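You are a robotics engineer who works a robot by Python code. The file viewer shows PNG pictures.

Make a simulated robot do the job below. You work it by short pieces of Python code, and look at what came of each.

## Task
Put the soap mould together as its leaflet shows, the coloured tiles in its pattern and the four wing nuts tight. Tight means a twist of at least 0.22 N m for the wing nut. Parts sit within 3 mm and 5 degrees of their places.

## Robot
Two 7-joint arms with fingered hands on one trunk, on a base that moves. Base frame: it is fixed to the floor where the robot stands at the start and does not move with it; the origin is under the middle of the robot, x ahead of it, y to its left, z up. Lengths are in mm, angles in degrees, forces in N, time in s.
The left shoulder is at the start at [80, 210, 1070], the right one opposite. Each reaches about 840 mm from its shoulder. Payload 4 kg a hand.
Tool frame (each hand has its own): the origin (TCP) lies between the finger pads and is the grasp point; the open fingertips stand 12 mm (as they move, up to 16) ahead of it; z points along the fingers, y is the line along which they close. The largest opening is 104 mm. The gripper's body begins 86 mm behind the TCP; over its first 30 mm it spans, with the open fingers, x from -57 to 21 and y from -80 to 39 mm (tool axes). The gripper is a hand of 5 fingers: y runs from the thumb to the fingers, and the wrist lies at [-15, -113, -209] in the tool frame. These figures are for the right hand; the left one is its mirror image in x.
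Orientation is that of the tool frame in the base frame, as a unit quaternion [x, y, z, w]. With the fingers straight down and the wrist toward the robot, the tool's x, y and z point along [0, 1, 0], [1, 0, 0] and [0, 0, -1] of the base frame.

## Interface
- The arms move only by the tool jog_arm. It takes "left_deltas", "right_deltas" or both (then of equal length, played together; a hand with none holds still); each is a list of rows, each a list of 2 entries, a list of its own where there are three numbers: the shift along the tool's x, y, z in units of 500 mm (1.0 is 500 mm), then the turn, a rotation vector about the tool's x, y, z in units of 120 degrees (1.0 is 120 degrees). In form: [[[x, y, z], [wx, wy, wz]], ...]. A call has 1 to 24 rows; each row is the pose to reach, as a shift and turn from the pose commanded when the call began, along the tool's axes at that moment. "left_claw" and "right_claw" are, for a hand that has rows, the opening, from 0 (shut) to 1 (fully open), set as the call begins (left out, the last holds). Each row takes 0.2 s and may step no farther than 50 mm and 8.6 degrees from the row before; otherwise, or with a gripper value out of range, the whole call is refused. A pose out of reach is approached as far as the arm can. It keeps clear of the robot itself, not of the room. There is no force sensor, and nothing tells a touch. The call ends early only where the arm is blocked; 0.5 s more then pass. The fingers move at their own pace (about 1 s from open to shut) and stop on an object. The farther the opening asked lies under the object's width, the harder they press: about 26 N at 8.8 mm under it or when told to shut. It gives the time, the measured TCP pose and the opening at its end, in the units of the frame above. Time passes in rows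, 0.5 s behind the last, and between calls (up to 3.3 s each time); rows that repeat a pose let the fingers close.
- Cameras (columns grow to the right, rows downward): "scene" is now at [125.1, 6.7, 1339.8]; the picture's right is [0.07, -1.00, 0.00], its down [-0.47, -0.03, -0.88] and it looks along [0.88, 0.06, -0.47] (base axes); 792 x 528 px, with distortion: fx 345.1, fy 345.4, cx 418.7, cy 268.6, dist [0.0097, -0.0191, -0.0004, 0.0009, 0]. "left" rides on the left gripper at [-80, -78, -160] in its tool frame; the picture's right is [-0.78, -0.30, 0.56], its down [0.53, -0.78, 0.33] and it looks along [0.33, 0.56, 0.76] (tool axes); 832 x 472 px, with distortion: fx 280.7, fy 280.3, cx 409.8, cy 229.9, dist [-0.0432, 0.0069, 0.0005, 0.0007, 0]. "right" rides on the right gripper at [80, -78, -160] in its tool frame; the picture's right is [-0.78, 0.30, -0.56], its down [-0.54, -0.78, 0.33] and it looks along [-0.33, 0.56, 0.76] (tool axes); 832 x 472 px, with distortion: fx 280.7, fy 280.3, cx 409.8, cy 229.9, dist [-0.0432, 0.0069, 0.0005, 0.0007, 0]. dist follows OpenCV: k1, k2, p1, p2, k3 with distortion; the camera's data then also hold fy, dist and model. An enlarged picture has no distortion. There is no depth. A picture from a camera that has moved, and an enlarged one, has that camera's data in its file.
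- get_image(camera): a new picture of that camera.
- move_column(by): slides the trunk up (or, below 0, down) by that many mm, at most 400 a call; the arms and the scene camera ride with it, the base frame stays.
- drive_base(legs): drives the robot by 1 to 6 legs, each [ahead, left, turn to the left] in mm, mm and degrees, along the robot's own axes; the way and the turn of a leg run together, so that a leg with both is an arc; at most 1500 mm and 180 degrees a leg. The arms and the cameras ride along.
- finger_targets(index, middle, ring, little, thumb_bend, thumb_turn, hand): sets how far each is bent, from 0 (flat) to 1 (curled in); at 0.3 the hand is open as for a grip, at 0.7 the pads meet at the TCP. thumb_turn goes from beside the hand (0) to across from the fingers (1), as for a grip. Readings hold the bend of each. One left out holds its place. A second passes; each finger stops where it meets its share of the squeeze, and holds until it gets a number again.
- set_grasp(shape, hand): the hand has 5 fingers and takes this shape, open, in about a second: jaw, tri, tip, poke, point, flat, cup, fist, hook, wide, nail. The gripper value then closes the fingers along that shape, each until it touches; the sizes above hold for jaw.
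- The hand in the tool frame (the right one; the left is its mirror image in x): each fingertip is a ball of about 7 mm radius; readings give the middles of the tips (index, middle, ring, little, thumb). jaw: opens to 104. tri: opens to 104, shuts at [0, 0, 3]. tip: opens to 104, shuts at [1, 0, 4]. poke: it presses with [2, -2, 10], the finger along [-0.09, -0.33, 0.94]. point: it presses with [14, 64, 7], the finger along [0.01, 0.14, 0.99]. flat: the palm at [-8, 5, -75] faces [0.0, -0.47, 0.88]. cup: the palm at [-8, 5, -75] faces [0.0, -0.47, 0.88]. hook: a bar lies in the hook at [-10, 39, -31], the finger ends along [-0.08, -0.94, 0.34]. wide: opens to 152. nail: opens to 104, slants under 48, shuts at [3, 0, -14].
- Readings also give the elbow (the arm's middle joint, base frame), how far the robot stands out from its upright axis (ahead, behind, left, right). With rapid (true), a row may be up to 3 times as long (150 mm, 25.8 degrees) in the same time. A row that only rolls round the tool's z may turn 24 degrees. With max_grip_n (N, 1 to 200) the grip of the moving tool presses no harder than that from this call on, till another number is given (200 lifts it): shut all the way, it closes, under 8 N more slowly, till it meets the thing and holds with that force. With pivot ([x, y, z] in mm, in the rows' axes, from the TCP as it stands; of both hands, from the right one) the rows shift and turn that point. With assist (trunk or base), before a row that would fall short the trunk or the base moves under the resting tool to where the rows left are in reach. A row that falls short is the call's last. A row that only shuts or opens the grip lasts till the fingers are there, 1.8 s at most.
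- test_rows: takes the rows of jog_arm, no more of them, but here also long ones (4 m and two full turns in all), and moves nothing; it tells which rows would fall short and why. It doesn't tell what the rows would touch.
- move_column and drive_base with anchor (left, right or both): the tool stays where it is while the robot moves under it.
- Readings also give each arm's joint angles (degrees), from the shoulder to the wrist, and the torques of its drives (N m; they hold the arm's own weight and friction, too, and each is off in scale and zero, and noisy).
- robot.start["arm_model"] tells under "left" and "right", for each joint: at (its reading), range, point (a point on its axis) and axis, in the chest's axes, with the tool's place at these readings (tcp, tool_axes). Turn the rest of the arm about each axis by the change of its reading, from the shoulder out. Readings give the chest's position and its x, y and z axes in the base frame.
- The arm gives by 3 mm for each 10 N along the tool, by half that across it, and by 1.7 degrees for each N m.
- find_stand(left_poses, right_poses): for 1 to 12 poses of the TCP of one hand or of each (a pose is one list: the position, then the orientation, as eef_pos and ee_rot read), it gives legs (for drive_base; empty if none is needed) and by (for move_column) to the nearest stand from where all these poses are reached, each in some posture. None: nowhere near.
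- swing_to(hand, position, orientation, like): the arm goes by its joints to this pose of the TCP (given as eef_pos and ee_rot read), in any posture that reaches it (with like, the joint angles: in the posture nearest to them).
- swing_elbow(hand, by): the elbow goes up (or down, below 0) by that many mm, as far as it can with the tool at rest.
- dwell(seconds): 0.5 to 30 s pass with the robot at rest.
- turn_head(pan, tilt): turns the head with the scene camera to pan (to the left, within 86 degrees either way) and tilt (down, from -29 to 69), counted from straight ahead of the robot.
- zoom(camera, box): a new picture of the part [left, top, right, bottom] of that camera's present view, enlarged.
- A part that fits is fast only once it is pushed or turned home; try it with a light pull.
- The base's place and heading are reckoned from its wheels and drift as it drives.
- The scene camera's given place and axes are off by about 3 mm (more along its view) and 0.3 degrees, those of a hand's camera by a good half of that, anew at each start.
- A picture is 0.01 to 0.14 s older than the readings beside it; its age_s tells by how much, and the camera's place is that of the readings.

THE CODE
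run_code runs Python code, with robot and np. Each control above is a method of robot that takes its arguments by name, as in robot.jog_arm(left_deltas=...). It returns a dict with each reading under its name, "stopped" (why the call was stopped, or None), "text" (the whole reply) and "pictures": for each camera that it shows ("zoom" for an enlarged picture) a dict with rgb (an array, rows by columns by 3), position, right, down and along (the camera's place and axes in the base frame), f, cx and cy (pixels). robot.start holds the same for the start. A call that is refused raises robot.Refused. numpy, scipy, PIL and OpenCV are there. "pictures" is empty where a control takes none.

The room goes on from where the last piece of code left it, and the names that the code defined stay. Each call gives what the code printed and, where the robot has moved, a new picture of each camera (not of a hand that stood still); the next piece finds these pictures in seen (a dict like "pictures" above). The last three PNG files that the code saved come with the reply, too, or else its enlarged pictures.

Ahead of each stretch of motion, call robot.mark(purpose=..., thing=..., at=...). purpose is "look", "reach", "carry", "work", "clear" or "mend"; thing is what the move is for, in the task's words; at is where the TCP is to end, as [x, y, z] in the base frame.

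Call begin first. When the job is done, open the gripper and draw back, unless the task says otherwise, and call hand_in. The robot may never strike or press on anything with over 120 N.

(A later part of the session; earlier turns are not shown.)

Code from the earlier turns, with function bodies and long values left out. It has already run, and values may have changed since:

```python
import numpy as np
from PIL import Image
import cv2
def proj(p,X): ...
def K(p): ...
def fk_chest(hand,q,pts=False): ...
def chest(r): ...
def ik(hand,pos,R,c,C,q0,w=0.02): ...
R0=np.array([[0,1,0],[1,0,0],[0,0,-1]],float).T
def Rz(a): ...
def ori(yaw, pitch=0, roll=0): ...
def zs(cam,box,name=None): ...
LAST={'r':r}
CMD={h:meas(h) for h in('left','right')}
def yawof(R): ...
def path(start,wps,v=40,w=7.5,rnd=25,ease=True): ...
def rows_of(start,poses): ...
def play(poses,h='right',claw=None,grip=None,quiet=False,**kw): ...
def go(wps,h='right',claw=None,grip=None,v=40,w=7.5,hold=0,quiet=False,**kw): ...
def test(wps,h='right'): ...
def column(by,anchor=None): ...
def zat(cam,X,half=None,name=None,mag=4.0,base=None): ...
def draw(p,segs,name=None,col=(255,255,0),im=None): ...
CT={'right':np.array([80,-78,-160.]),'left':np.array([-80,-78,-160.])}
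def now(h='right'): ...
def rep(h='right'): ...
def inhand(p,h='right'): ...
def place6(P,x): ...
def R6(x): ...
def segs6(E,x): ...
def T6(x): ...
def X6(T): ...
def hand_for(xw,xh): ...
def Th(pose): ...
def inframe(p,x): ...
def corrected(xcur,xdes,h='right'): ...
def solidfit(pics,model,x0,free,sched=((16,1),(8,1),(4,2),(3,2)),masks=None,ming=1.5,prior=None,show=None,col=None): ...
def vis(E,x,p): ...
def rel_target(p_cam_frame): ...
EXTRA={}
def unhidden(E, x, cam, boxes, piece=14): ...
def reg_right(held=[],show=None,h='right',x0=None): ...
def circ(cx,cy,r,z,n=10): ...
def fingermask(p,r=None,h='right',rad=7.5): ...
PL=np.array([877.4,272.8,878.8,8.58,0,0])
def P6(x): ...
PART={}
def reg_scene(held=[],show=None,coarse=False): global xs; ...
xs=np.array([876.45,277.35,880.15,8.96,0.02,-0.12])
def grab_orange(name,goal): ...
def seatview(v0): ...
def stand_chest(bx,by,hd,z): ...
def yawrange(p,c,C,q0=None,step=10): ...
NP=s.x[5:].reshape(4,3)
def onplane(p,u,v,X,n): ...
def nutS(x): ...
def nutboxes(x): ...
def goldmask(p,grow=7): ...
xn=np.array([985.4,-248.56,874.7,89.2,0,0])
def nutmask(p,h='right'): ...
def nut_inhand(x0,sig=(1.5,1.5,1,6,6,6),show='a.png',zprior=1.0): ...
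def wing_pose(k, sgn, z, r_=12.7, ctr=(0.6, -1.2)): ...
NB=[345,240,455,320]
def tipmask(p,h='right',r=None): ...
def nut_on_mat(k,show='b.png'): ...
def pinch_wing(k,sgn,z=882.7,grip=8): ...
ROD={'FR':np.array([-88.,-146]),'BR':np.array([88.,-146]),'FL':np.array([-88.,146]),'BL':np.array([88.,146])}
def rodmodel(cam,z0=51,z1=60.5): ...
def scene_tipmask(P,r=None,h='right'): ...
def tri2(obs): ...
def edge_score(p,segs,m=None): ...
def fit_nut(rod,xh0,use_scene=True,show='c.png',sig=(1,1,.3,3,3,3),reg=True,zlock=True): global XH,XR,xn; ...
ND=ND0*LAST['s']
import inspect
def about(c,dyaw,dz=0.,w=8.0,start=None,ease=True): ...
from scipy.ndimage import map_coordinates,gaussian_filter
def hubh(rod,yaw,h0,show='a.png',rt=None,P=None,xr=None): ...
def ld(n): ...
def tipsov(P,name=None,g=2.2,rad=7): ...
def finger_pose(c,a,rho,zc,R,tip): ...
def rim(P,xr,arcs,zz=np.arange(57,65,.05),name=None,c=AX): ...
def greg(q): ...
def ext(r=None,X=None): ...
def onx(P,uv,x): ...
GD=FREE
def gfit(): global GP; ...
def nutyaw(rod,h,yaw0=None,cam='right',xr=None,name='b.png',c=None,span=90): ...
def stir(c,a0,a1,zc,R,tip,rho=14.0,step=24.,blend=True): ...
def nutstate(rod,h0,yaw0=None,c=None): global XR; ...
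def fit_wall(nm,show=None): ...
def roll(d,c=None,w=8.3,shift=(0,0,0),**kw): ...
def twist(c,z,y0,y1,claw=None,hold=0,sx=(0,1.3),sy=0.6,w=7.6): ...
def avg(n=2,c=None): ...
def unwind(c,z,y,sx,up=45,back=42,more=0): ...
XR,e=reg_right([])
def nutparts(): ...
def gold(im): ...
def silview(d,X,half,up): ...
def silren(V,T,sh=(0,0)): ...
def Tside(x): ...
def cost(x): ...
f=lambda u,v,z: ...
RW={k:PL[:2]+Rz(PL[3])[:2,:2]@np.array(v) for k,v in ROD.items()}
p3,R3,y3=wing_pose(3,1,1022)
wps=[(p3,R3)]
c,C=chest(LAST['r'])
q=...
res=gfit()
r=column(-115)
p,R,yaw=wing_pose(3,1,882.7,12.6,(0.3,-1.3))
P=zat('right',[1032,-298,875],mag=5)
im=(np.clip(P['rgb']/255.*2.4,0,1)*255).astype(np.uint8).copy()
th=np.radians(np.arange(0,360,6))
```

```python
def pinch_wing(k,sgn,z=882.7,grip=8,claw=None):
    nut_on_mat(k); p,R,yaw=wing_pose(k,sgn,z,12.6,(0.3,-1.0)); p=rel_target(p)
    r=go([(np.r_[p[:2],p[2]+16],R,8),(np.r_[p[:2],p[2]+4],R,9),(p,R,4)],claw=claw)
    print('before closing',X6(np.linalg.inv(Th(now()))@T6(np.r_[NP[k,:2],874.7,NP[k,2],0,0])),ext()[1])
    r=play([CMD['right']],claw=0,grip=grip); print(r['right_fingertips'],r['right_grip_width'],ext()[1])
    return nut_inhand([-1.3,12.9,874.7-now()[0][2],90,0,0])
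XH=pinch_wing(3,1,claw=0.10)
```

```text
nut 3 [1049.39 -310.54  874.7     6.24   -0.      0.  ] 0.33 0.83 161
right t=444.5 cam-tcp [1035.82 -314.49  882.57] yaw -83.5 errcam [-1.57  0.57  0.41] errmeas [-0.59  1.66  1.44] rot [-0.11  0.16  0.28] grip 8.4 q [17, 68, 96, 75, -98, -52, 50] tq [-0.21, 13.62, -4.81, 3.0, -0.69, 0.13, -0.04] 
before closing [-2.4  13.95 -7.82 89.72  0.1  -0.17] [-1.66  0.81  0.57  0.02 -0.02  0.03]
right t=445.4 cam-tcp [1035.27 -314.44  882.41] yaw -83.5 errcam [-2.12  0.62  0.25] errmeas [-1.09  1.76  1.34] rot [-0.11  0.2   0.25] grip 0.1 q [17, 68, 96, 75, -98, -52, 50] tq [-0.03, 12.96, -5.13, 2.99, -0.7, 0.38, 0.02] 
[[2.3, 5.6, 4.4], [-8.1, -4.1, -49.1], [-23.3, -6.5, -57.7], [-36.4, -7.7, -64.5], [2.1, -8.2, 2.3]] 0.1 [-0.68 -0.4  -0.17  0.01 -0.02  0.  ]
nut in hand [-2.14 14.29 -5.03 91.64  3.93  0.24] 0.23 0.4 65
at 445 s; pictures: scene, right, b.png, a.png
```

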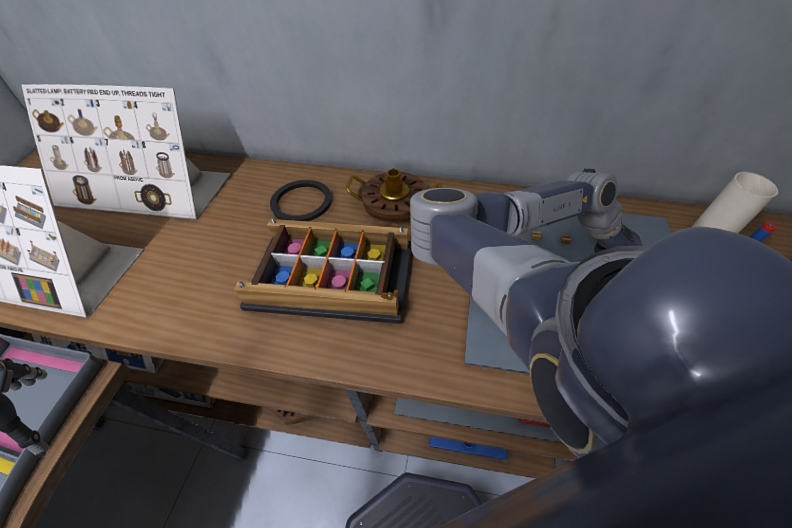

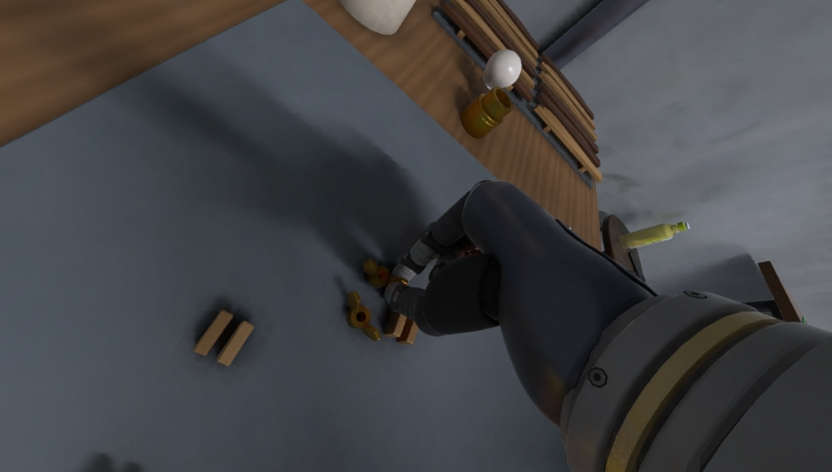

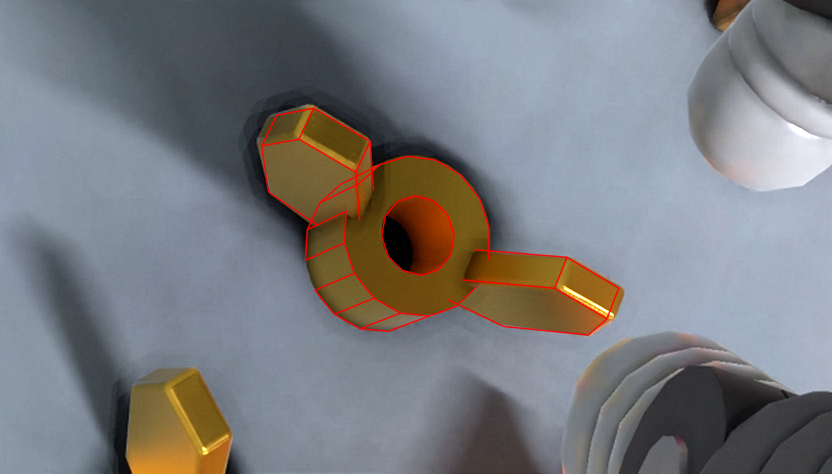

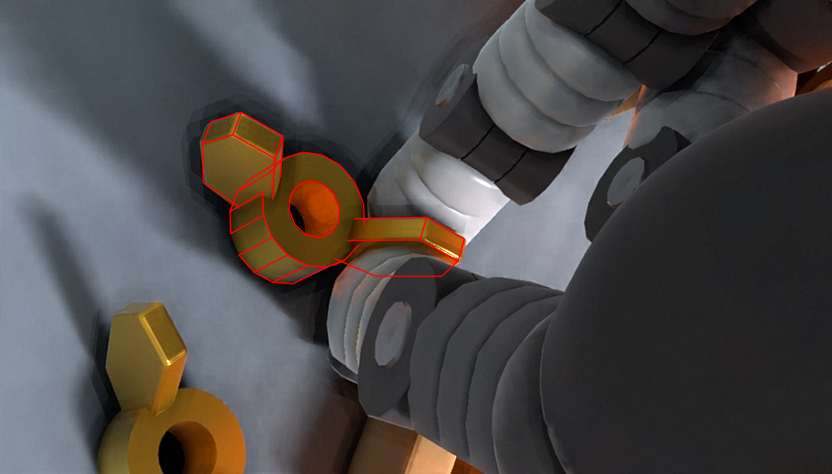

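```python
print(ROD)
def hover_pose(rod,hand_yaw,z=77.0):
    xw=P6([*ROD[rod],z,hand_yaw+XH[3]-PL[3],0,0]); return hand_for(xw,XH)
ph,Rh=hover_pose('BR',125); print(ph,yawof(Rh))
p,R=CMD['right']
wps=[(p+[0,0,12],R,8),(p+[0,4,28],ori(-80),14),([1020,-190,918],ori(-10)),([995,-30,955],ori(60)),(ph+[0,-25,18],Rz(-14)@Rh),(ph,Rh,14)]
ps=path(CMD['right'],wps,40,8.3); print(len(ps))
c,C=chest(LAST['r']); q=np.array(LAST['r']['right_joint angles'])
for pp,RR in ps[2::3]+[ps[-1]]:
    q,e=ik('right',pp,RR,c,C,q,w=.1); _,_,Pj,_=fk_chest('right',q,True); print(round(yawof(RR)),q.round(),round(e,1),(Pj@C.T+c)[[3,5]].round().tolist())
print(robot.test_rows(right_deltas=rows_of(CMD['right'],ps[:24]))['text'])
```

```text
{'FR': array([ -88.1 , -146.15]), 'BR': array([  88., -146.]), 'FL': array([-88., 146.]), 'BL': array([ 88., 146.])}
[996.9  151.25 960.88] 124.99615966082177
30
-81 [ 16.  70.  95.  78. -97. -52.  45.] 0.0 [[815.0, 28.0, 1156.0], [1005.0, -202.0, 1116.0]]
-58 [  7.  69.  97.  90. -75. -47.  10.] 0.3 [[785.0, 58.0, 1150.0], [960.0, -185.0, 1122.0]]
-34 [  1.  62.  95.  99. -49. -55. -22.] 0.2 [[752.0, 67.0, 1116.0], [924.0, -180.0, 1125.0]]
-10 [ -1.  57.  92. 103. -31. -68. -46.] 0.1 [[735.0, 60.0, 1090.0], [906.0, -185.0, 1127.0]]
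14 [ -2.  55.  89. 104. -23. -82. -63.] 0.1 [[727.0, 58.0, 1080.0], [905.0, -177.0, 1140.0]]
38 [ -1.  54.  83. 101. -19. -96. -77.] 0.1 [[728.0, 55.0, 1078.0], [923.0, -162.0, 1153.0]]
62 [  -0.   56.   76.   95.  -17. -106.  -88.] 0.1 [[734.0, 54.0, 1082.0], [955.0, -131.0, 1165.0]]
86 [   1.   59.   70.   81.  -16. -112.  -97.] 0.1 [[745.0, 59.0, 1097.0], [1005.0, -72.0, 1172.0]]
110 [   3.   66.   65.   61.  -18. -114. -106.] 0.1 [[765.0, 64.0, 1127.0], [1056.0, 9.0, 1179.0]]
125 [   7.   69.   62.   44.  -18. -112. -113.] 0.1 [[784.0, 52.0, 1137.0], [1083.0, 56.0, 1162.0]]
125 [   8.   69.   62.   44.  -18. -112. -113.] 0.0 [[784.0, 52.0, 1137.0], [1083.0, 56.0, 1162.0]]
every row is in reach
right fingertips at the last pose, as now bent (base frame): [[992.0, 58.0, 963.0], [1002.0, 46.0, 1016.0], [1018.0, 41.0, 1025.0], [1030.0, 39.0, 1030.0], [992.0, 44.0, 964.0]]
at 445 s; pictures: scene
```

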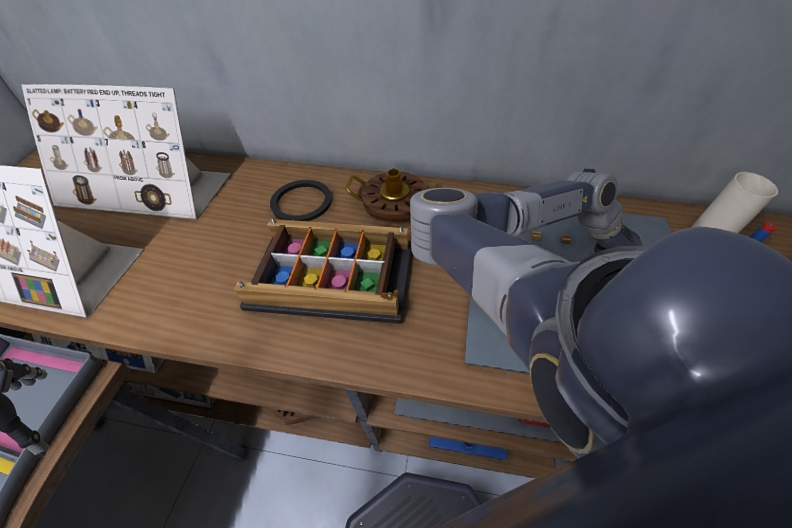

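```python
ph,Rh=hover_pose('BR',112)
wps=[(p+[0,0,12],R,8),(p+[0,4,28],ori(-80),14),([1020,-190,918],ori(-14)),([995,-30,955],ori(52)),(ph+[0,-25,18],Rz(-14)@Rh),(ph,Rh,14)]
robot.mark(purpose='carry',thing='second wing nut',at=ph.round(1).tolist())
r=go(wps,w=8.3); GD.append((np.array(r['right_joint angles']),np.array(r['right_joint torques']))); print(r['right_elbow'],r['right_fingertips'])
S=robot.get_image(camera='scene')['pictures']['scene']; uv=proj(S,P6([0,0,20,0,0,0])[:3])[0]; print(uv)
SBOX=[uv[0]-100,uv[1]-68,uv[0]+100,uv[1]+65]
_,e2=reg_scene([],show='a.png',coarse=True); print(xs,e2)
XH=nut_inhand(XH,show='b.png',zprior=3)
```

```text
right t=452.7 cam-tcp [996.3  151.89 963.21] yaw 111.9 errcam [-2.5   3.3   2.33] errmeas [-0.2   2.51  0.52] rot [ 0.19 -0.01 -0.08] grip 0.2 q [1, 71, 76, 56, -28, -108, -110] tq [0.27, 16.17, -3.4, 1.97, 0.56, -0.28, 0.04] 
[759.2, 81.1, 1150.7] [[1.7, 6.3, 4.8], [-8.2, -2.0, -57.1], [-25.0, -4.2, -63.7], [-36.8, -6.0, -69.3], [1.5, -8.3, 3.1]]
[332.12 265.82]
[877.4  277.75 879.32   8.86  -0.02  -0.53] (0.45, 0.24, 678)
nut in hand [-1.8  14.44 -5.37 92.37  5.49  1.04] 0.27 0.37 84
at 453 s; pictures: scene, right, a.png, b.png
```

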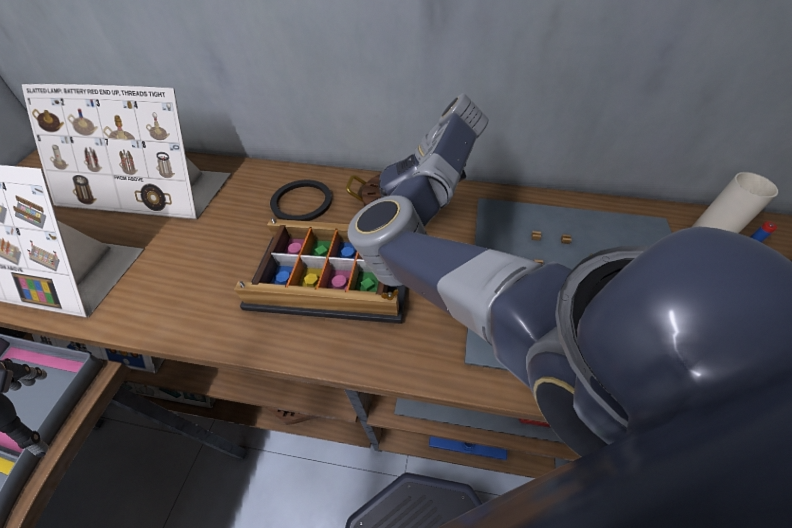

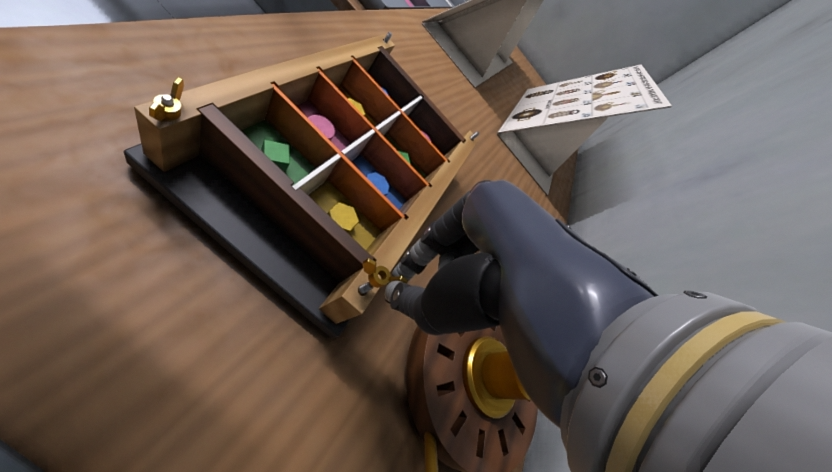

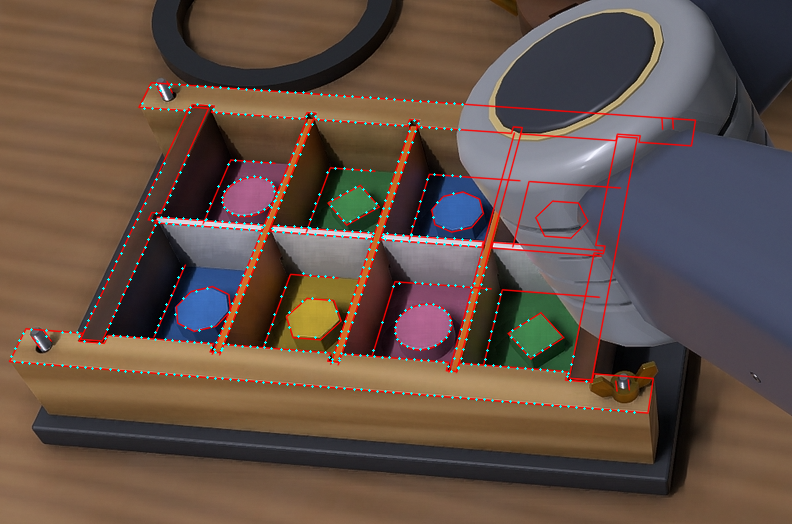

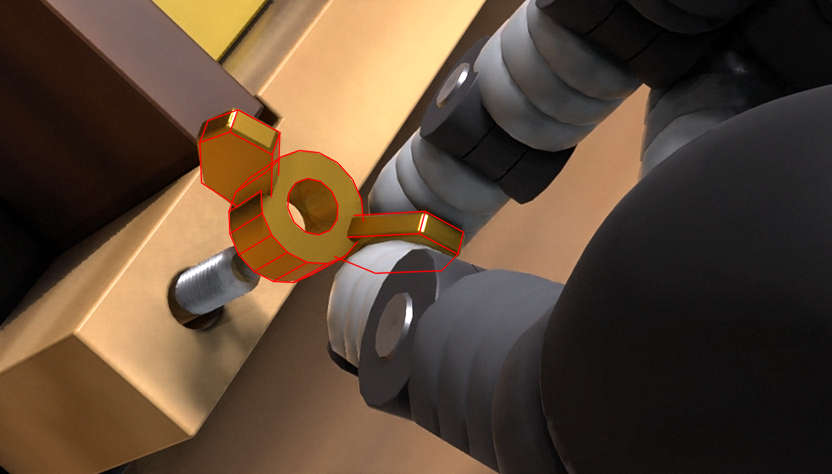

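```python
def depthscan(P,x0,m):
    q=inhand(P); o=q['position']; out=[]
    E=unhidden(nutS(x0),x0,o,nutboxes(x0),piece=2.0)
    for s in(.99,1,1.01):
        x=x0.copy(); x[:3]=o+(x0[:3]-o)*s
        x1,e,n=solidfit([q],lambda x:E,x,range(6),sched=((4,2),(3,2),(2.5,2),(2.5,2)),masks=[m],prior=[.01]*6); out.append(x1); print(x1,e,n)
    return np.mean(out,0)
rr=dict(LAST['r']); 
print('first nut (stereo: -2.91 13.84 -5.04)'); Pq=ld(1924); rr['right_fingertips']=[[1.7,4.6,3.4],0,0,0,[-.2,-8.1,3.5]]
_=depthscan(Pq,np.array([-2.91,13.84,-5.04,96.76,6.71,-1.21]),tipmask(Pq,r=rr))
print('this nut'); Pq=zs('right',NB); xd=depthscan(Pq,XH,tipmask(Pq))
```

```text
first nut (stereo: -2.91 13.84 -5.04)
[-3.4  14.27 -3.92 96.74  6.55 -1.59] 0.29 81
[-3.41 14.27 -3.91 96.74  6.56 -1.59] 0.28 81
[-3.41 14.27 -3.91 96.73  6.56 -1.6 ] 0.28 81
this nut
[-1.71 14.38 -5.56 92.17  5.3   1.07] 0.38 87
[-1.75 14.41 -5.47 92.24  5.33  1.03] 0.35 85
[-1.62 14.29 -5.76 92.17  5.35  1.15] 0.34 87
at 453 s; pictures: 2220_zoom.png
```

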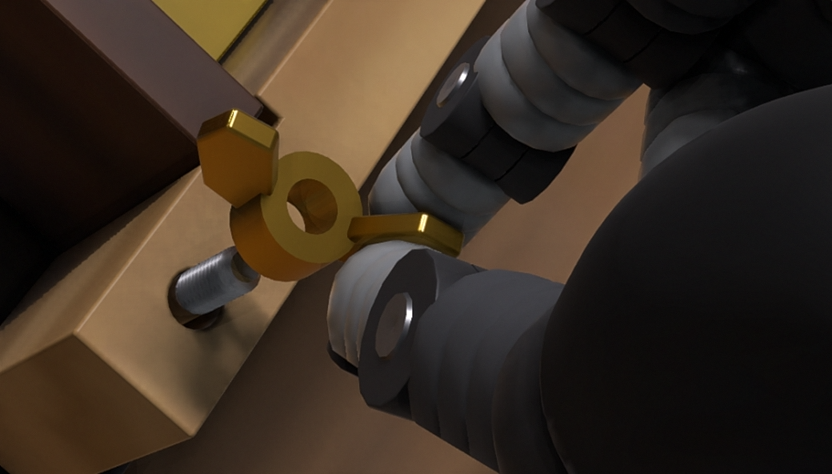

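```python
def onray(x,z):
    o=R0@CT['right']; y=np.array(x,float); y[:3]=o+(y[:3]-o)*(z-o[2])/(y[2]-o[2]); return y
def nut_rod(rod,zh=None,show='c.png'):
    global XR,XH,xn
    XR,e=reg_right([]); print('XR',XR,e)
    P=zs('right',NB); q=inframe(P,XR); m=tipmask(P)
    x=nut_inhand(XH,sig=(1,1,.3,3,3,3),show=None,zprior=3); XH=onray(x,XH[2] if zh is None else zh)
    xn=X6(np.linalg.inv(T6(XR))@Th(now())@T6(XH)); base=place6([[0,0,-ND[1]]],xn)[0]
    print('nut',xn,'base',base,'in hand',XH)
    im=(np.clip(P['rgb']/255.*1.6,0,1)*255).astype(np.uint8); En=nutS(xn); im=draw(q,segs6(En,xn)[vis(En,xn,q)>0],col=(255,0,0),im=im)
    xr=np.r_[ROD[rod],0,0,0,0]; im=draw(q,list(segs6(rodmodel(q['position'],50,62.4)(xr),xr))+list(segs6(circ(0,0,3,50,16)+circ(0,0,2,63.4,16),xr)),col=(0,255,0),im=im)
    im=draw(q,segs6(EXTRA['front' if rod[0]=='F' else 'back'],np.zeros(6)),col=(0,160,255),im=im)
    Image.fromarray(im).save(show); return q
XH=xd.copy(); q=nut_rod('BR',-6.0)
```

```text
Traceback (most recent call last):
  File "code256", line 14, in <module>
    XH=xd.copy(); q=nut_rod('BR',-6.0)
                    ~~~~~~~^^^^^^^^^^^
  File "code256", line 5, in nut_rod
    XR,e=reg_right([]); print('XR',XR,e)
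         ~~~~~~~~~^^^^
  File "code51", line 45, in reg_right
    return register(ps,PL if x0 is None else x0,[fingermask(p,h=h,rad=9) for p in ps],held,show)
                                                 ~~~~~~~~~~^^^^^^^^^^^^^
  File "code78", line 17, in fingermask
    b=dict(S[h])
TypeError: cannot convert dictionary update sequence element #0 to a sequence
at 453 s; pictures: 2221_zoom.png, 2222_zoom.png
```

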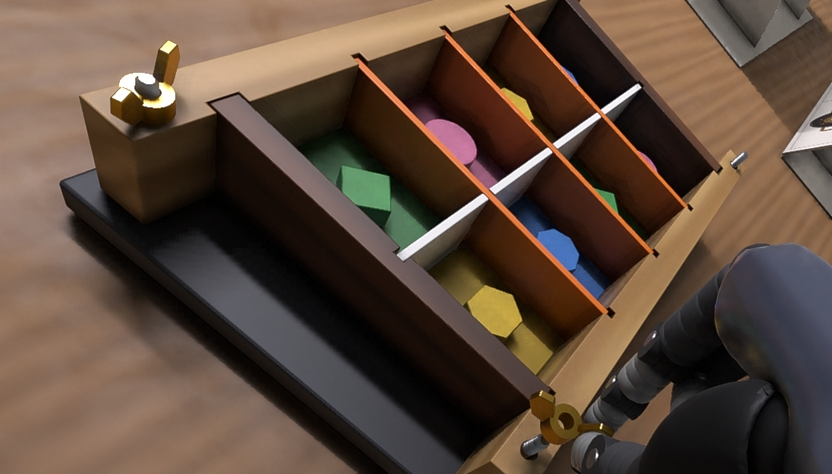

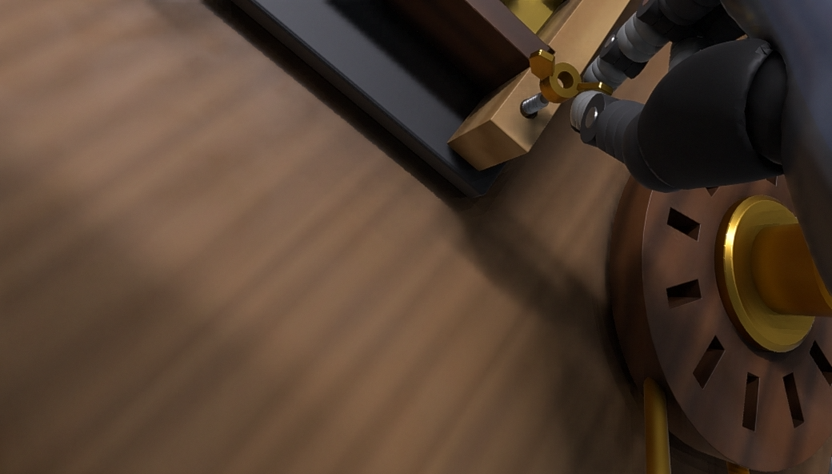

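```python
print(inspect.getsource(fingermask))
S=robot.start['pictures']
import types,builtins
def gl(fn):
    out=set(); st=[fn.__code__]
    import dis
    while st:
        co=st.pop(); out|={i.argval for i in dis.get_instructions(co) if i.opname=='LOAD_GLOBAL'}; st+=[k for k in co.co_consts if isinstance(k,types.CodeType)]
    return out
used=set()
for k,v in list(globals().items()):
    if isinstance(v,types.FunctionType) and v.__globals__ is globals(): used|=gl(v)
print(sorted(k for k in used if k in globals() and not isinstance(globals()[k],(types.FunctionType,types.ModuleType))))
XH=xd.copy(); q=nut_rod('BR',-6.0)
```

```text
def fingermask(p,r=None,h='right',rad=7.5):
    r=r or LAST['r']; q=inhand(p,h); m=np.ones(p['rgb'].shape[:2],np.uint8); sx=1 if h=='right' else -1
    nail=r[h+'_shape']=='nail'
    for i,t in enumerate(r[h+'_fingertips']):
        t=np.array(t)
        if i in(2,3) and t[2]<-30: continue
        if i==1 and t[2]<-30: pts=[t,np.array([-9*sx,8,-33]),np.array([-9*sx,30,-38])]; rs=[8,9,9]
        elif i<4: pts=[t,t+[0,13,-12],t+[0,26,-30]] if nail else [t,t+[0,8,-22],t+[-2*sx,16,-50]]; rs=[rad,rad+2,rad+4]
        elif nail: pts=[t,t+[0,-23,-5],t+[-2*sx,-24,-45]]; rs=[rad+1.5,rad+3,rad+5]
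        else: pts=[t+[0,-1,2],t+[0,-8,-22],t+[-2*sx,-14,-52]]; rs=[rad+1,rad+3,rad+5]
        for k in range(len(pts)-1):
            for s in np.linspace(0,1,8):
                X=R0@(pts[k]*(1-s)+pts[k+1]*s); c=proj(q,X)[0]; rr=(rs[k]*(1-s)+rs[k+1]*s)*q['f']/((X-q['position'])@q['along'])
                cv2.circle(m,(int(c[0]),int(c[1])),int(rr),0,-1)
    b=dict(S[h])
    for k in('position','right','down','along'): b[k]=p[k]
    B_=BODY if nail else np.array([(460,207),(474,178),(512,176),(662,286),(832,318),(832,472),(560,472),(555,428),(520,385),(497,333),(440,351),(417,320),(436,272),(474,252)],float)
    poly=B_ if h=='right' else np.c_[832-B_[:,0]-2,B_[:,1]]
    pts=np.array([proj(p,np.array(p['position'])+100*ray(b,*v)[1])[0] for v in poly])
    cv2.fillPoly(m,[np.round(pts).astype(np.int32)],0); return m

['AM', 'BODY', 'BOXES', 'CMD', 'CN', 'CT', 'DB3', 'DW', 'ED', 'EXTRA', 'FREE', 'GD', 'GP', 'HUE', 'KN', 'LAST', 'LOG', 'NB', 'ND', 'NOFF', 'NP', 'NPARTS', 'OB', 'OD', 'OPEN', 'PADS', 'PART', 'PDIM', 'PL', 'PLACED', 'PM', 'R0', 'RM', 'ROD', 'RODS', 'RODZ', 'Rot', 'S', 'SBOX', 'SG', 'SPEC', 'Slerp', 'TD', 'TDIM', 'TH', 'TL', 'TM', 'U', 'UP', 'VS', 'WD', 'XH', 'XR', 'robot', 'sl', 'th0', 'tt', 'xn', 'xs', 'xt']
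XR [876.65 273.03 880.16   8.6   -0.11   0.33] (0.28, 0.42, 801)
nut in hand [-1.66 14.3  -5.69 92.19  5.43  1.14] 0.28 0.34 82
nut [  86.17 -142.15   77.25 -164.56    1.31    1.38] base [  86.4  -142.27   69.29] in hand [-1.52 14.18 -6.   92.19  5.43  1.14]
at 453 s; pictures: c.png
```

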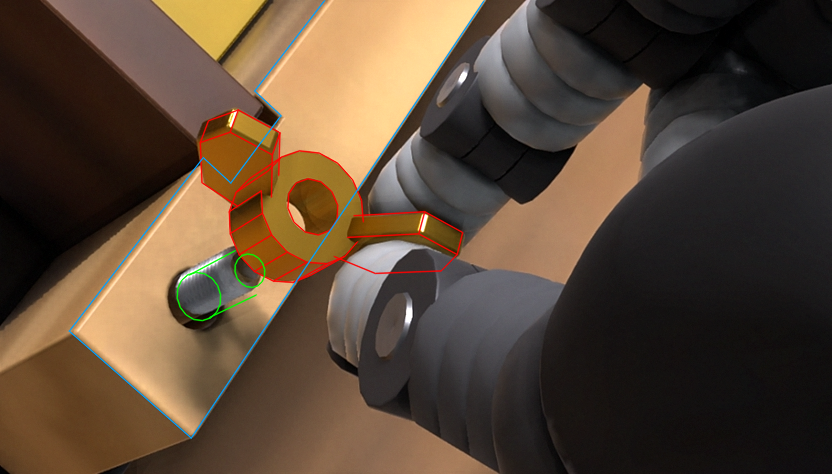

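```python
def fit_rod(rod,z1=58.5,show='b.png',top=False):
    P=zat('right',XR[:3]+R6(XR)@np.r_[ROD[rod],57.],mag=20); q=inframe(P,XR); d=(q['position'][:2]-ROD[rod]); d/=np.linalg.norm(d); t=np.array([-d[1],d[0]])
    I=np.log(P['rgb'].astype(float)+12); G=np.sqrt(sum(gaussian_filter(I,(1.5,1.5,0),order=o)**2 for o in((0,1,0),(1,0,0))).sum(-1)); zz=np.linspace(53.5,z1,20); ss=np.arange(-1.6,1.6,.02); sc=[]
    line=lambda s:proj(q,np.c_[np.tile(ROD[rod]+s*t,(20,1)),zz])
    for s in ss: sc.append(sum(np.sqrt(map_coordinates(G,line(s+k*2.95)[:,::-1].T,order=1)).mean() for k in(1,-1)))
    s=ss[int(np.argmax(sc))]; c=ROD[rod]+s*t; xr=np.r_[c,0,0,0,0]
    im=(np.clip(P['rgb']/255.*1.5,0,1)*255).astype(np.uint8)
    draw(q,list(segs6(rodmodel(q['position'],50,62.4)(xr),xr))+list(segs6(circ(0,0,2,63.4,24),xr))+list(segs6(circ(*(place6([[0,np.sign(ROD[rod][1])*146,0]],PART['front' if rod[0]=='F' else 'back'])[0][:2]),4,50,24),np.zeros(6))),show,col=(0,255,0),im=im)
    print('rod',c,round(s,2),'view dir',d); return c
cB=fit_rod('BR')
```

```text
rod [  87.4  -145.72] -0.66 view dir [-0.43 -0.9 ]
at 453 s; pictures: b.png
```

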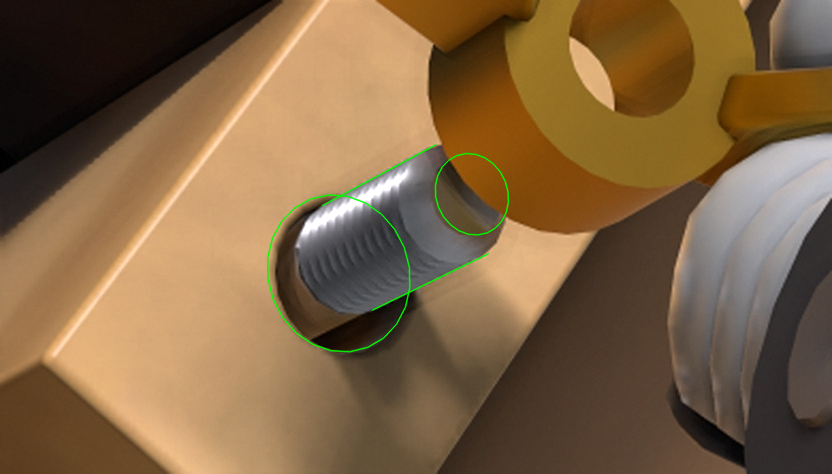

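```python
ROD['BR']=np.array([87.4,-145.8])
t=corrected(xn,np.r_[ROD['BR'],73.8,xn[3],0,0])
robot.mark(purpose='carry',thing='second wing nut',at=(t[0]-[0,0,12]).round(1).tolist())
r=go([(t[0]+[0,0,1.5],t[1],3),(t[0],t[1],2)]); print(ext()[1]); TQ0=r
q=nut_rod('BR')
```

```text
right t=453.6 cam-tcp [999.12 147.89 957.71] yaw 111.9 errcam [-1.59  2.77  0.72] errmeas [-2.51  1.88  1.21] rot [-0.18  0.06  0.02] grip 1.0 q [2, 71, 76, 54, -28, -108, -110] tq [-0.58, 16.5, -2.74, 2.61, 0.67, -0.36, -0.01] 
[ 0.05  0.1  -0.75  0.03 -0.02  0.01]
XR [878.29 272.74 879.45   8.65  -0.03   0.39] (0.28, 0.44, 783)
nut in hand [-1.23 14.26 -5.83 92.2   5.57  1.05] 0.26 0.34 72
nut [  86.33 -145.58   73.17 -164.48    0.54   -0.27] base [  86.32 -145.66   65.2 ] in hand [-1.15 14.2  -6.   92.2   5.57  1.05]
at 454 s; pictures: scene, right, c.png
```

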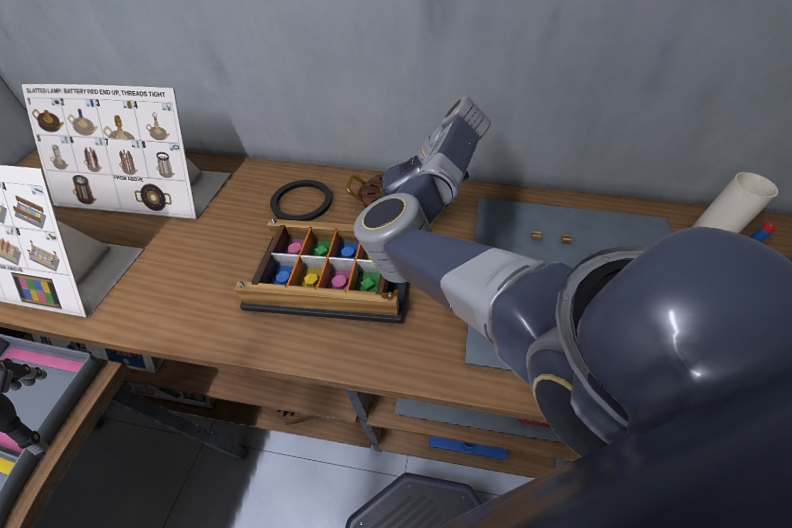

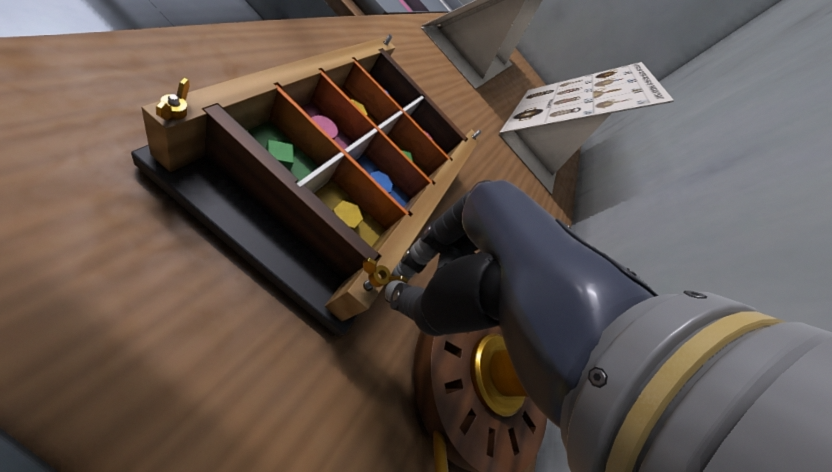

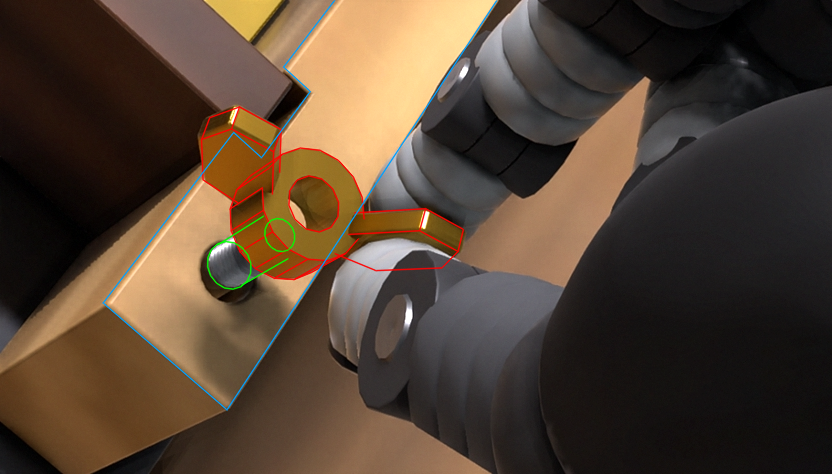

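```python
t1=corrected(xn,np.r_[ROD['BR'],xn[2]-.8,xn[3],0,0]); t2=corrected(xn,np.r_[ROD['BR'],xn[2]-5.5,xn[3],0,0])
r=go([(*t1,1.5),(*t2,1.6)]); print(ext()[1],r['right_fingertips'])
q=nut_rod('BR')
```

```text
right t=455.1 cam-tcp [999.73 148.31 952.45] yaw 111.9 errcam [-2.06  3.3   0.91] errmeas [-1.09  0.79  0.57] rot [-0.16 -0.07 -0.07] grip 1.0 q [3, 70, 76, 53, -27, -108, -111] tq [0.11, 16.59, -2.95, 2.25, 0.69, -0.39, -0.02] 
[ 0.29 -0.   -0.67  0.02  0.01  0.06] [[1.7, 6.3, 4.8], [-9.2, -3.0, -55.4], [-24.5, -5.7, -62.4], [-36.6, -6.8, -67.6], [1.5, -6.9, 2.9]]
XR [877.82 273.79 879.44   8.55  -0.16   0.33] (0.27, 0.43, 782)
nut in hand [-1.25 14.32 -5.84 90.54  5.58  2.52] 0.26 0.4 72
nut [  87.61 -146.34   67.39 -166.26   -0.07    1.41] base [  87.8  -146.28   59.42] in hand [-1.18 14.26 -6.   90.54  5.58  2.52]
at 455 s; pictures: scene, right, c.png
```

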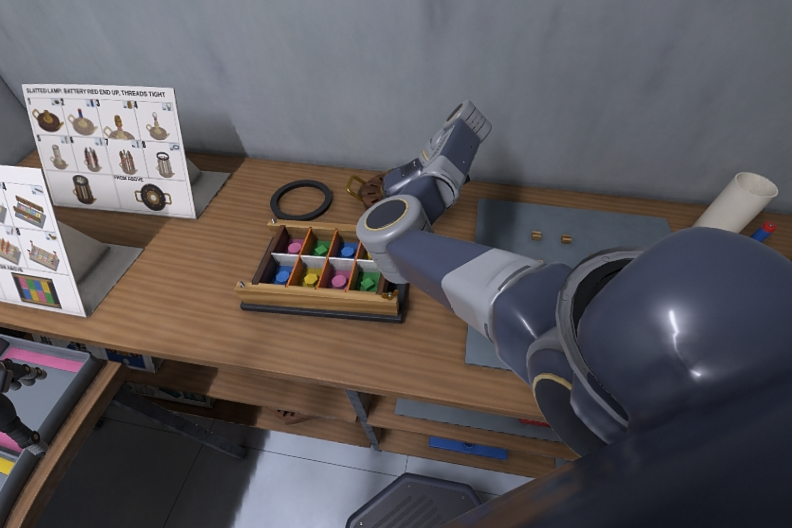

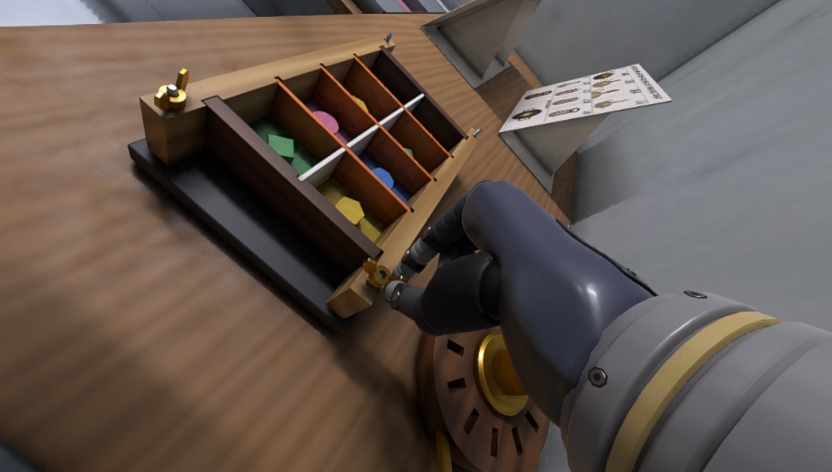

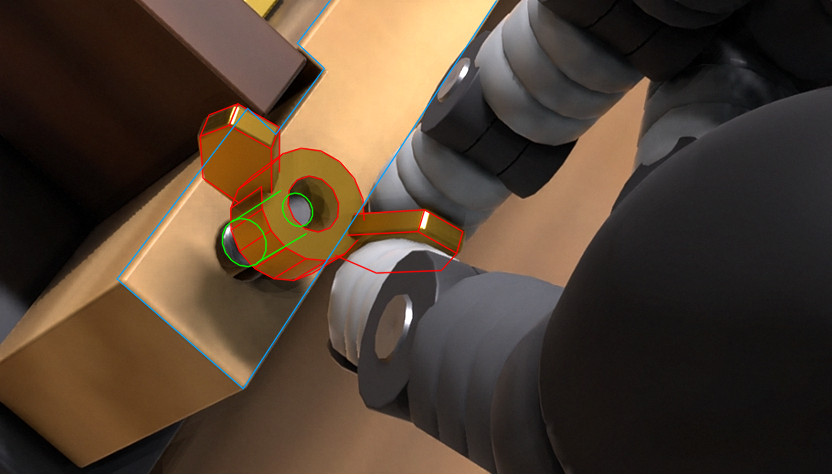

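```python
XH=onray(XH,-6.4)
CEN=(Th(CMD['right'])@T6(XH))[:3,3]; print(CEN)
p,R=CMD['right']; d=path(CMD['right'],[(p+[0,0,-5.6],R,2.0)],ease=False)
ps=d+about(CEN,-160,-0.6,w=8.4,start=d[-1]); print(len(ps))
print(robot.test_rows(right_deltas=rows_of(CMD['right'],ps[:24]))['text'])
robot.mark(purpose='work',thing='second wing nut',at=ps[-1][0].round(1).tolist())
r=play(ps); print(ext()[1],r['right_fingertips'])
q=nut_rod('BR'); hh=hubh('BR',xn[3],60.5,rt=2.0)
```

```text
[988.7  139.32 945.44]
24
every row is in reach
right fingertips at the last pose, as now bent (base frame): [[983.0, 127.0, 942.0], [964.0, 131.0, 1000.0], [949.0, 122.0, 1007.0], [939.0, 116.0, 1011.0], [973.0, 137.0, 942.0]]
right t=460.3 cam-tcp [976.05 131.46 945.82] yaw -48.3 errcam [-2.3   1.96  0.48] errmeas [-2.15  1.99 -0.23] rot [-0.32 -0.25 -0.22] grip 0.3 q [-39, 74, 90, 70, -116, -68, 77] tq [-0.87, 14.24, -4.95, 0.64, -0.34, 0.27, 0.1] 
[-0.13  2.5  -2.25 -0.02  0.01 -0.08] [[2.0, 6.8, 3.7], [-7.8, -3.0, -58.2], [-25.5, -5.2, -66.7], [-37.0, -6.0, -69.6], [0.2, -6.3, 2.6]]
XR [877.71 273.76 880.62   8.27   1.    -0.5 ] (0.03, 0.44, 506)
nut in hand [ -2.34  12.71  -5.93 100.66   6.27   0.03] 0.23 0.37 65
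nut [  87.14 -145.7    60.74   44.19   -0.41    0.75] base [  87.11 -145.81   52.77] in hand [ -2.13  12.52  -6.4  100.66   6.27   0.03]
hub top [  87.19 -145.86   60.69    2.12] 0.892
at 460 s; pictures: scene, right, c.png, a.png
```

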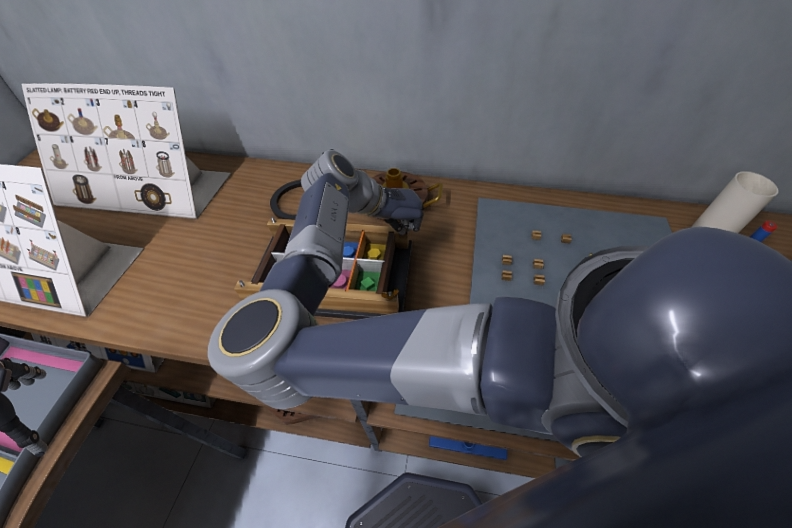

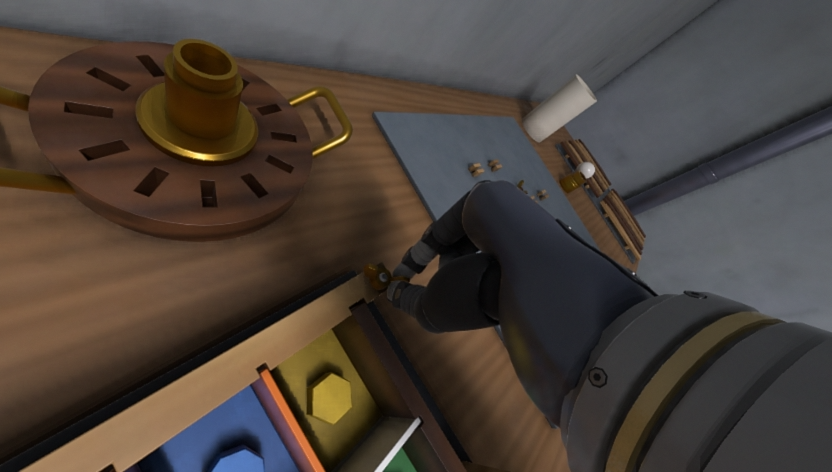

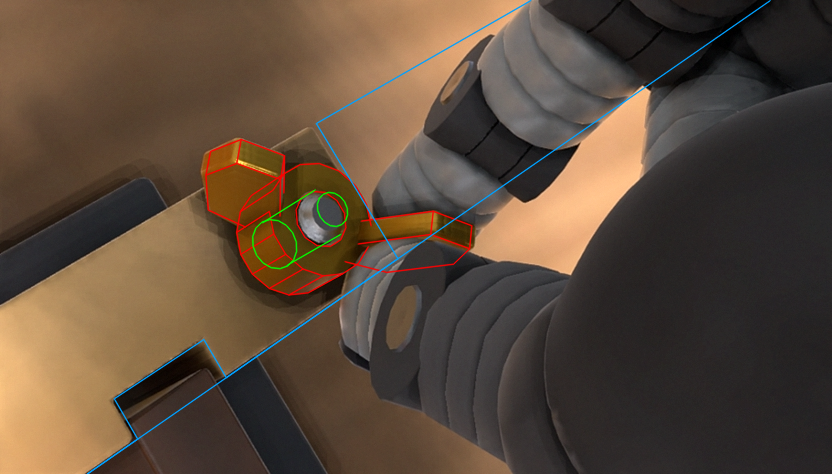

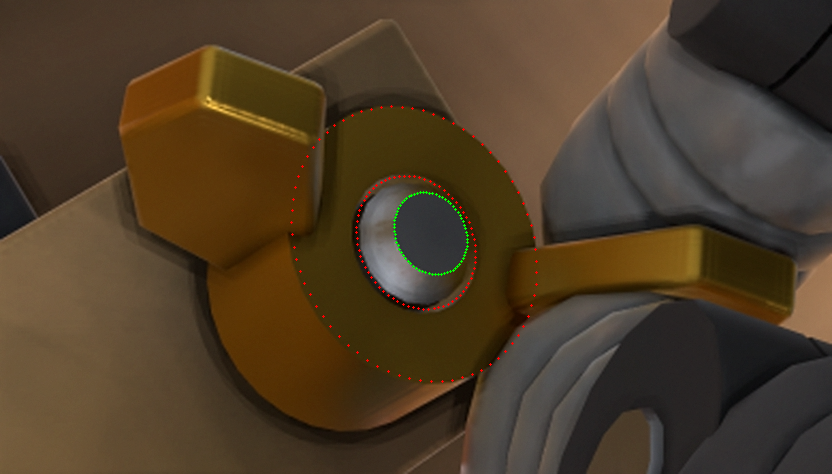

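```python
p,R=CMD['right']; t=p+[0,-.5,3.2]
robot.mark(purpose='work',thing='second wing nut',at=t.round(1).tolist())
r=go([(t,R,1.7)]); print(ext()[1],r['right_fingertips'])
q=nut_rod('BR'); hh=hubh('BR',xn[3],61.3,rt=2.0)
```

```text
right t=460.8 cam-tcp [978.27 130.2  947.49] yaw -48.2 errcam [-0.08  1.19 -1.05] errmeas [-1.75  1.59 -2.43] rot [-0.31 -0.13 -0.1 ] grip 0.3 q [-39, 74, 90, 70, -116, -68, 76] tq [-1.02, 15.98, -6.41, 1.65, -0.68, 0.52, 0.07] 
[-0.46  2.08  2.4   0.05  0.02  0.02] [[2.0, 6.8, 3.7], [-7.8, -3.0, -58.2], [-25.5, -5.2, -66.7], [-37.0, -6.0, -69.6], [0.5, -6.7, 3.3]]
XR [879.6  272.39 881.36   8.38   0.98  -0.49] (0.03, 0.45, 509)
nut in hand [ -2.63  12.81  -6.37 100.78   6.16   0.1 ] 0.24 0.4 63
nut [  87.13 -145.24   61.54   44.31   -0.4     0.88] base [  87.08 -145.37   53.57] in hand [ -2.62  12.8   -6.4  100.78   6.16   0.1 ]
hub top [  87.13 -145.99   60.71    2.06] 0.89
at 461 s; pictures: scene, c.png, a.png
```

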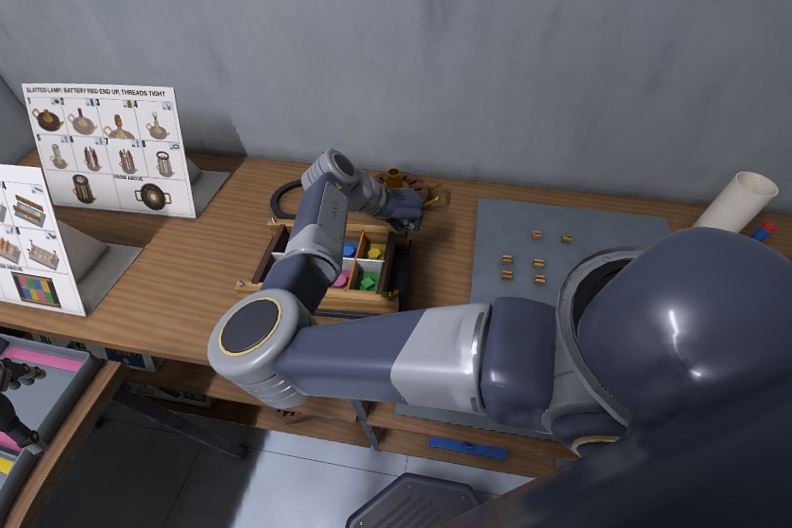

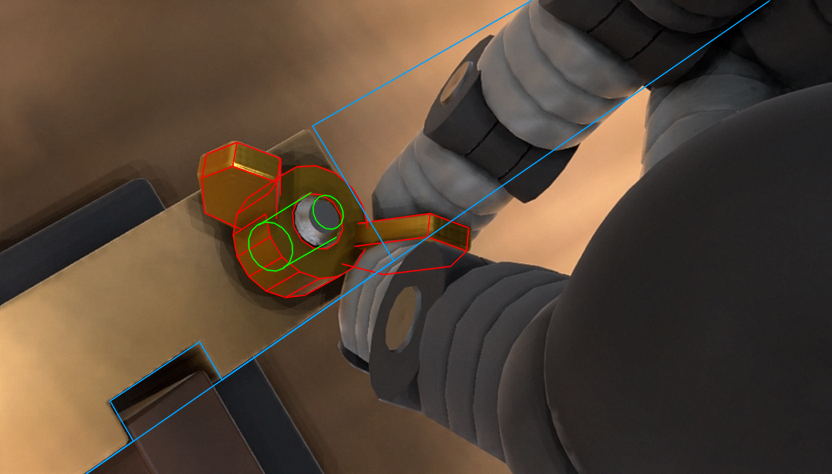

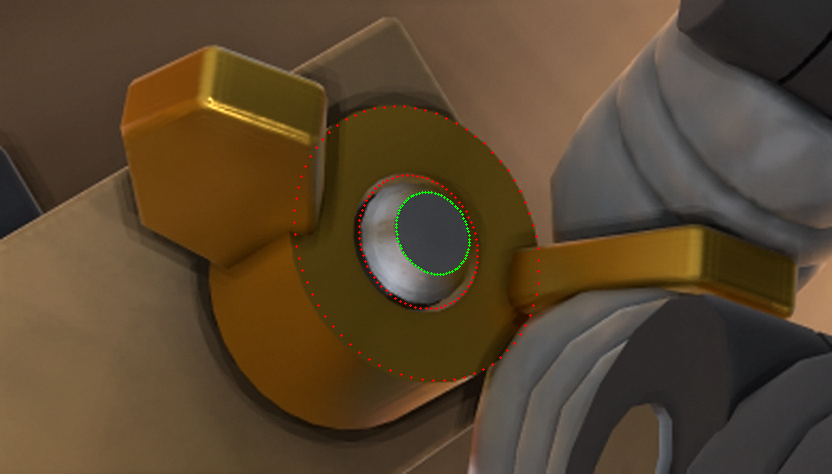

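```python
def rollback(c,z,y1,claw,step=20.):
    p,R=CMD['right']; y0=yawof(R); y0-=360*(y0>y1); tgt=np.r_[c[:2],z]
    ps=[(p+[0,0,.5],R),(p+[0,0,1],R)]+path((p+[0,0,1],R),[(np.r_[(p[:2]+tgt[:2])/2,z],ori(y0+3)),(tgt,ori(y0+10))],v=8,ease=False)
    n=int(np.ceil((y1-y0-10)/step)); st=np.r_[.7,np.ones(max(n-1,0)),.5]; ps+=[(tgt,ori(y0+10+(y1-y0-10)*s)) for s in np.cumsum(st)/st.sum()]
    return ps
CB=np.array([988.4,139.3]); Z0=878.6; tip=np.array([0.1,33,4.8]); ys=118; Rs=ori(ys)
ps=rollback(CB,Z0+70.5,ys,0.5); print(len(ps))
robot.mark(purpose='work',thing='second wing nut',at=np.r_[CB,Z0+66].round(1).tolist())
print(robot.test_rows(right_deltas=rows_of(CMD['right'],ps))['text'])
r=play(ps,claw=0.5,grip=200); print(r['right_fingertips'],ext()[1],r['right_elbow']); GD.append((np.array(r['right_joint angles']),np.array(r['right_joint torques'])))
wy,hz=nutstate('BR',60.6,yaw0=44)
def axis_cmd(rod,h=63.4):
    hh=hubh(rod,wy,hz,rt=2.0,show=None); o=R6(XR).T@(np.array(robot.get_image(camera='right')['pictures']['right']['position'])-XR[:3]); a=o+(np.r_[hh[:2],62]-o)*(h-o[2])/(62-o[2])
    w=XR[:3]+R6(XR)@a; print('axis plate',a,'command frame',w-(now()[0]-CMD['right'][0])); return w-(now()[0]-CMD['right'][0])
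ac=axis_cmd('BR')
```

```text
13
every row is in reach
right fingertips at the last pose, as now bent (base frame): [[982.0, 147.0, 945.0], [995.0, 143.0, 1007.0], [1011.0, 149.0, 1015.0], [1022.0, 153.0, 1019.0], [990.0, 135.0, 946.0]]
right t=465.3 cam-tcp [986.01 141.79 949.2 ] yaw 118.3 errcam [-2.39  2.49  0.1 ] errmeas [-2.1  1.8  0.2] rot [-0.04 -0.12  0.3 ] grip 51.4 q [-2, 84, 102, 57, -62, -98, -126] tq [0.11, 16.69, -3.6, 0.15, 0.57, -0.54, 0.01] 
[[0.0, 32.8, 3.0], [-8.2, -4.1, -47.1], [-25.5, -7.4, -54.7], [-35.8, -7.8, -61.1], [-0.1, -34.3, 2.5]] [ 0.18 -0.3  -0.14  0.04 -0.    0.  ] [762.6, 98.2, 1230.6]
tip [0.0, 32.8, 3.0] ext [ 0.18 -0.32 -0.02  0.04 -0.    0.  ]
XR [877.46 273.14 878.64   8.65   0.02   0.29] (0.25, 0.42, 730) ball r,ang,z 32.5 110.0 67.9
wing yaw (plate) 44.0 0.37
hub top [  87.84 -145.13   60.8     2.13] 0.846
hub top [  87.84 -145.13   60.8     2.06] 0.845
axis plate [  87.41 -145.97   63.4 ] command frame [988.54 139.52 941.44]
at 465 s; pictures: scene, right, b.png, a.png
```

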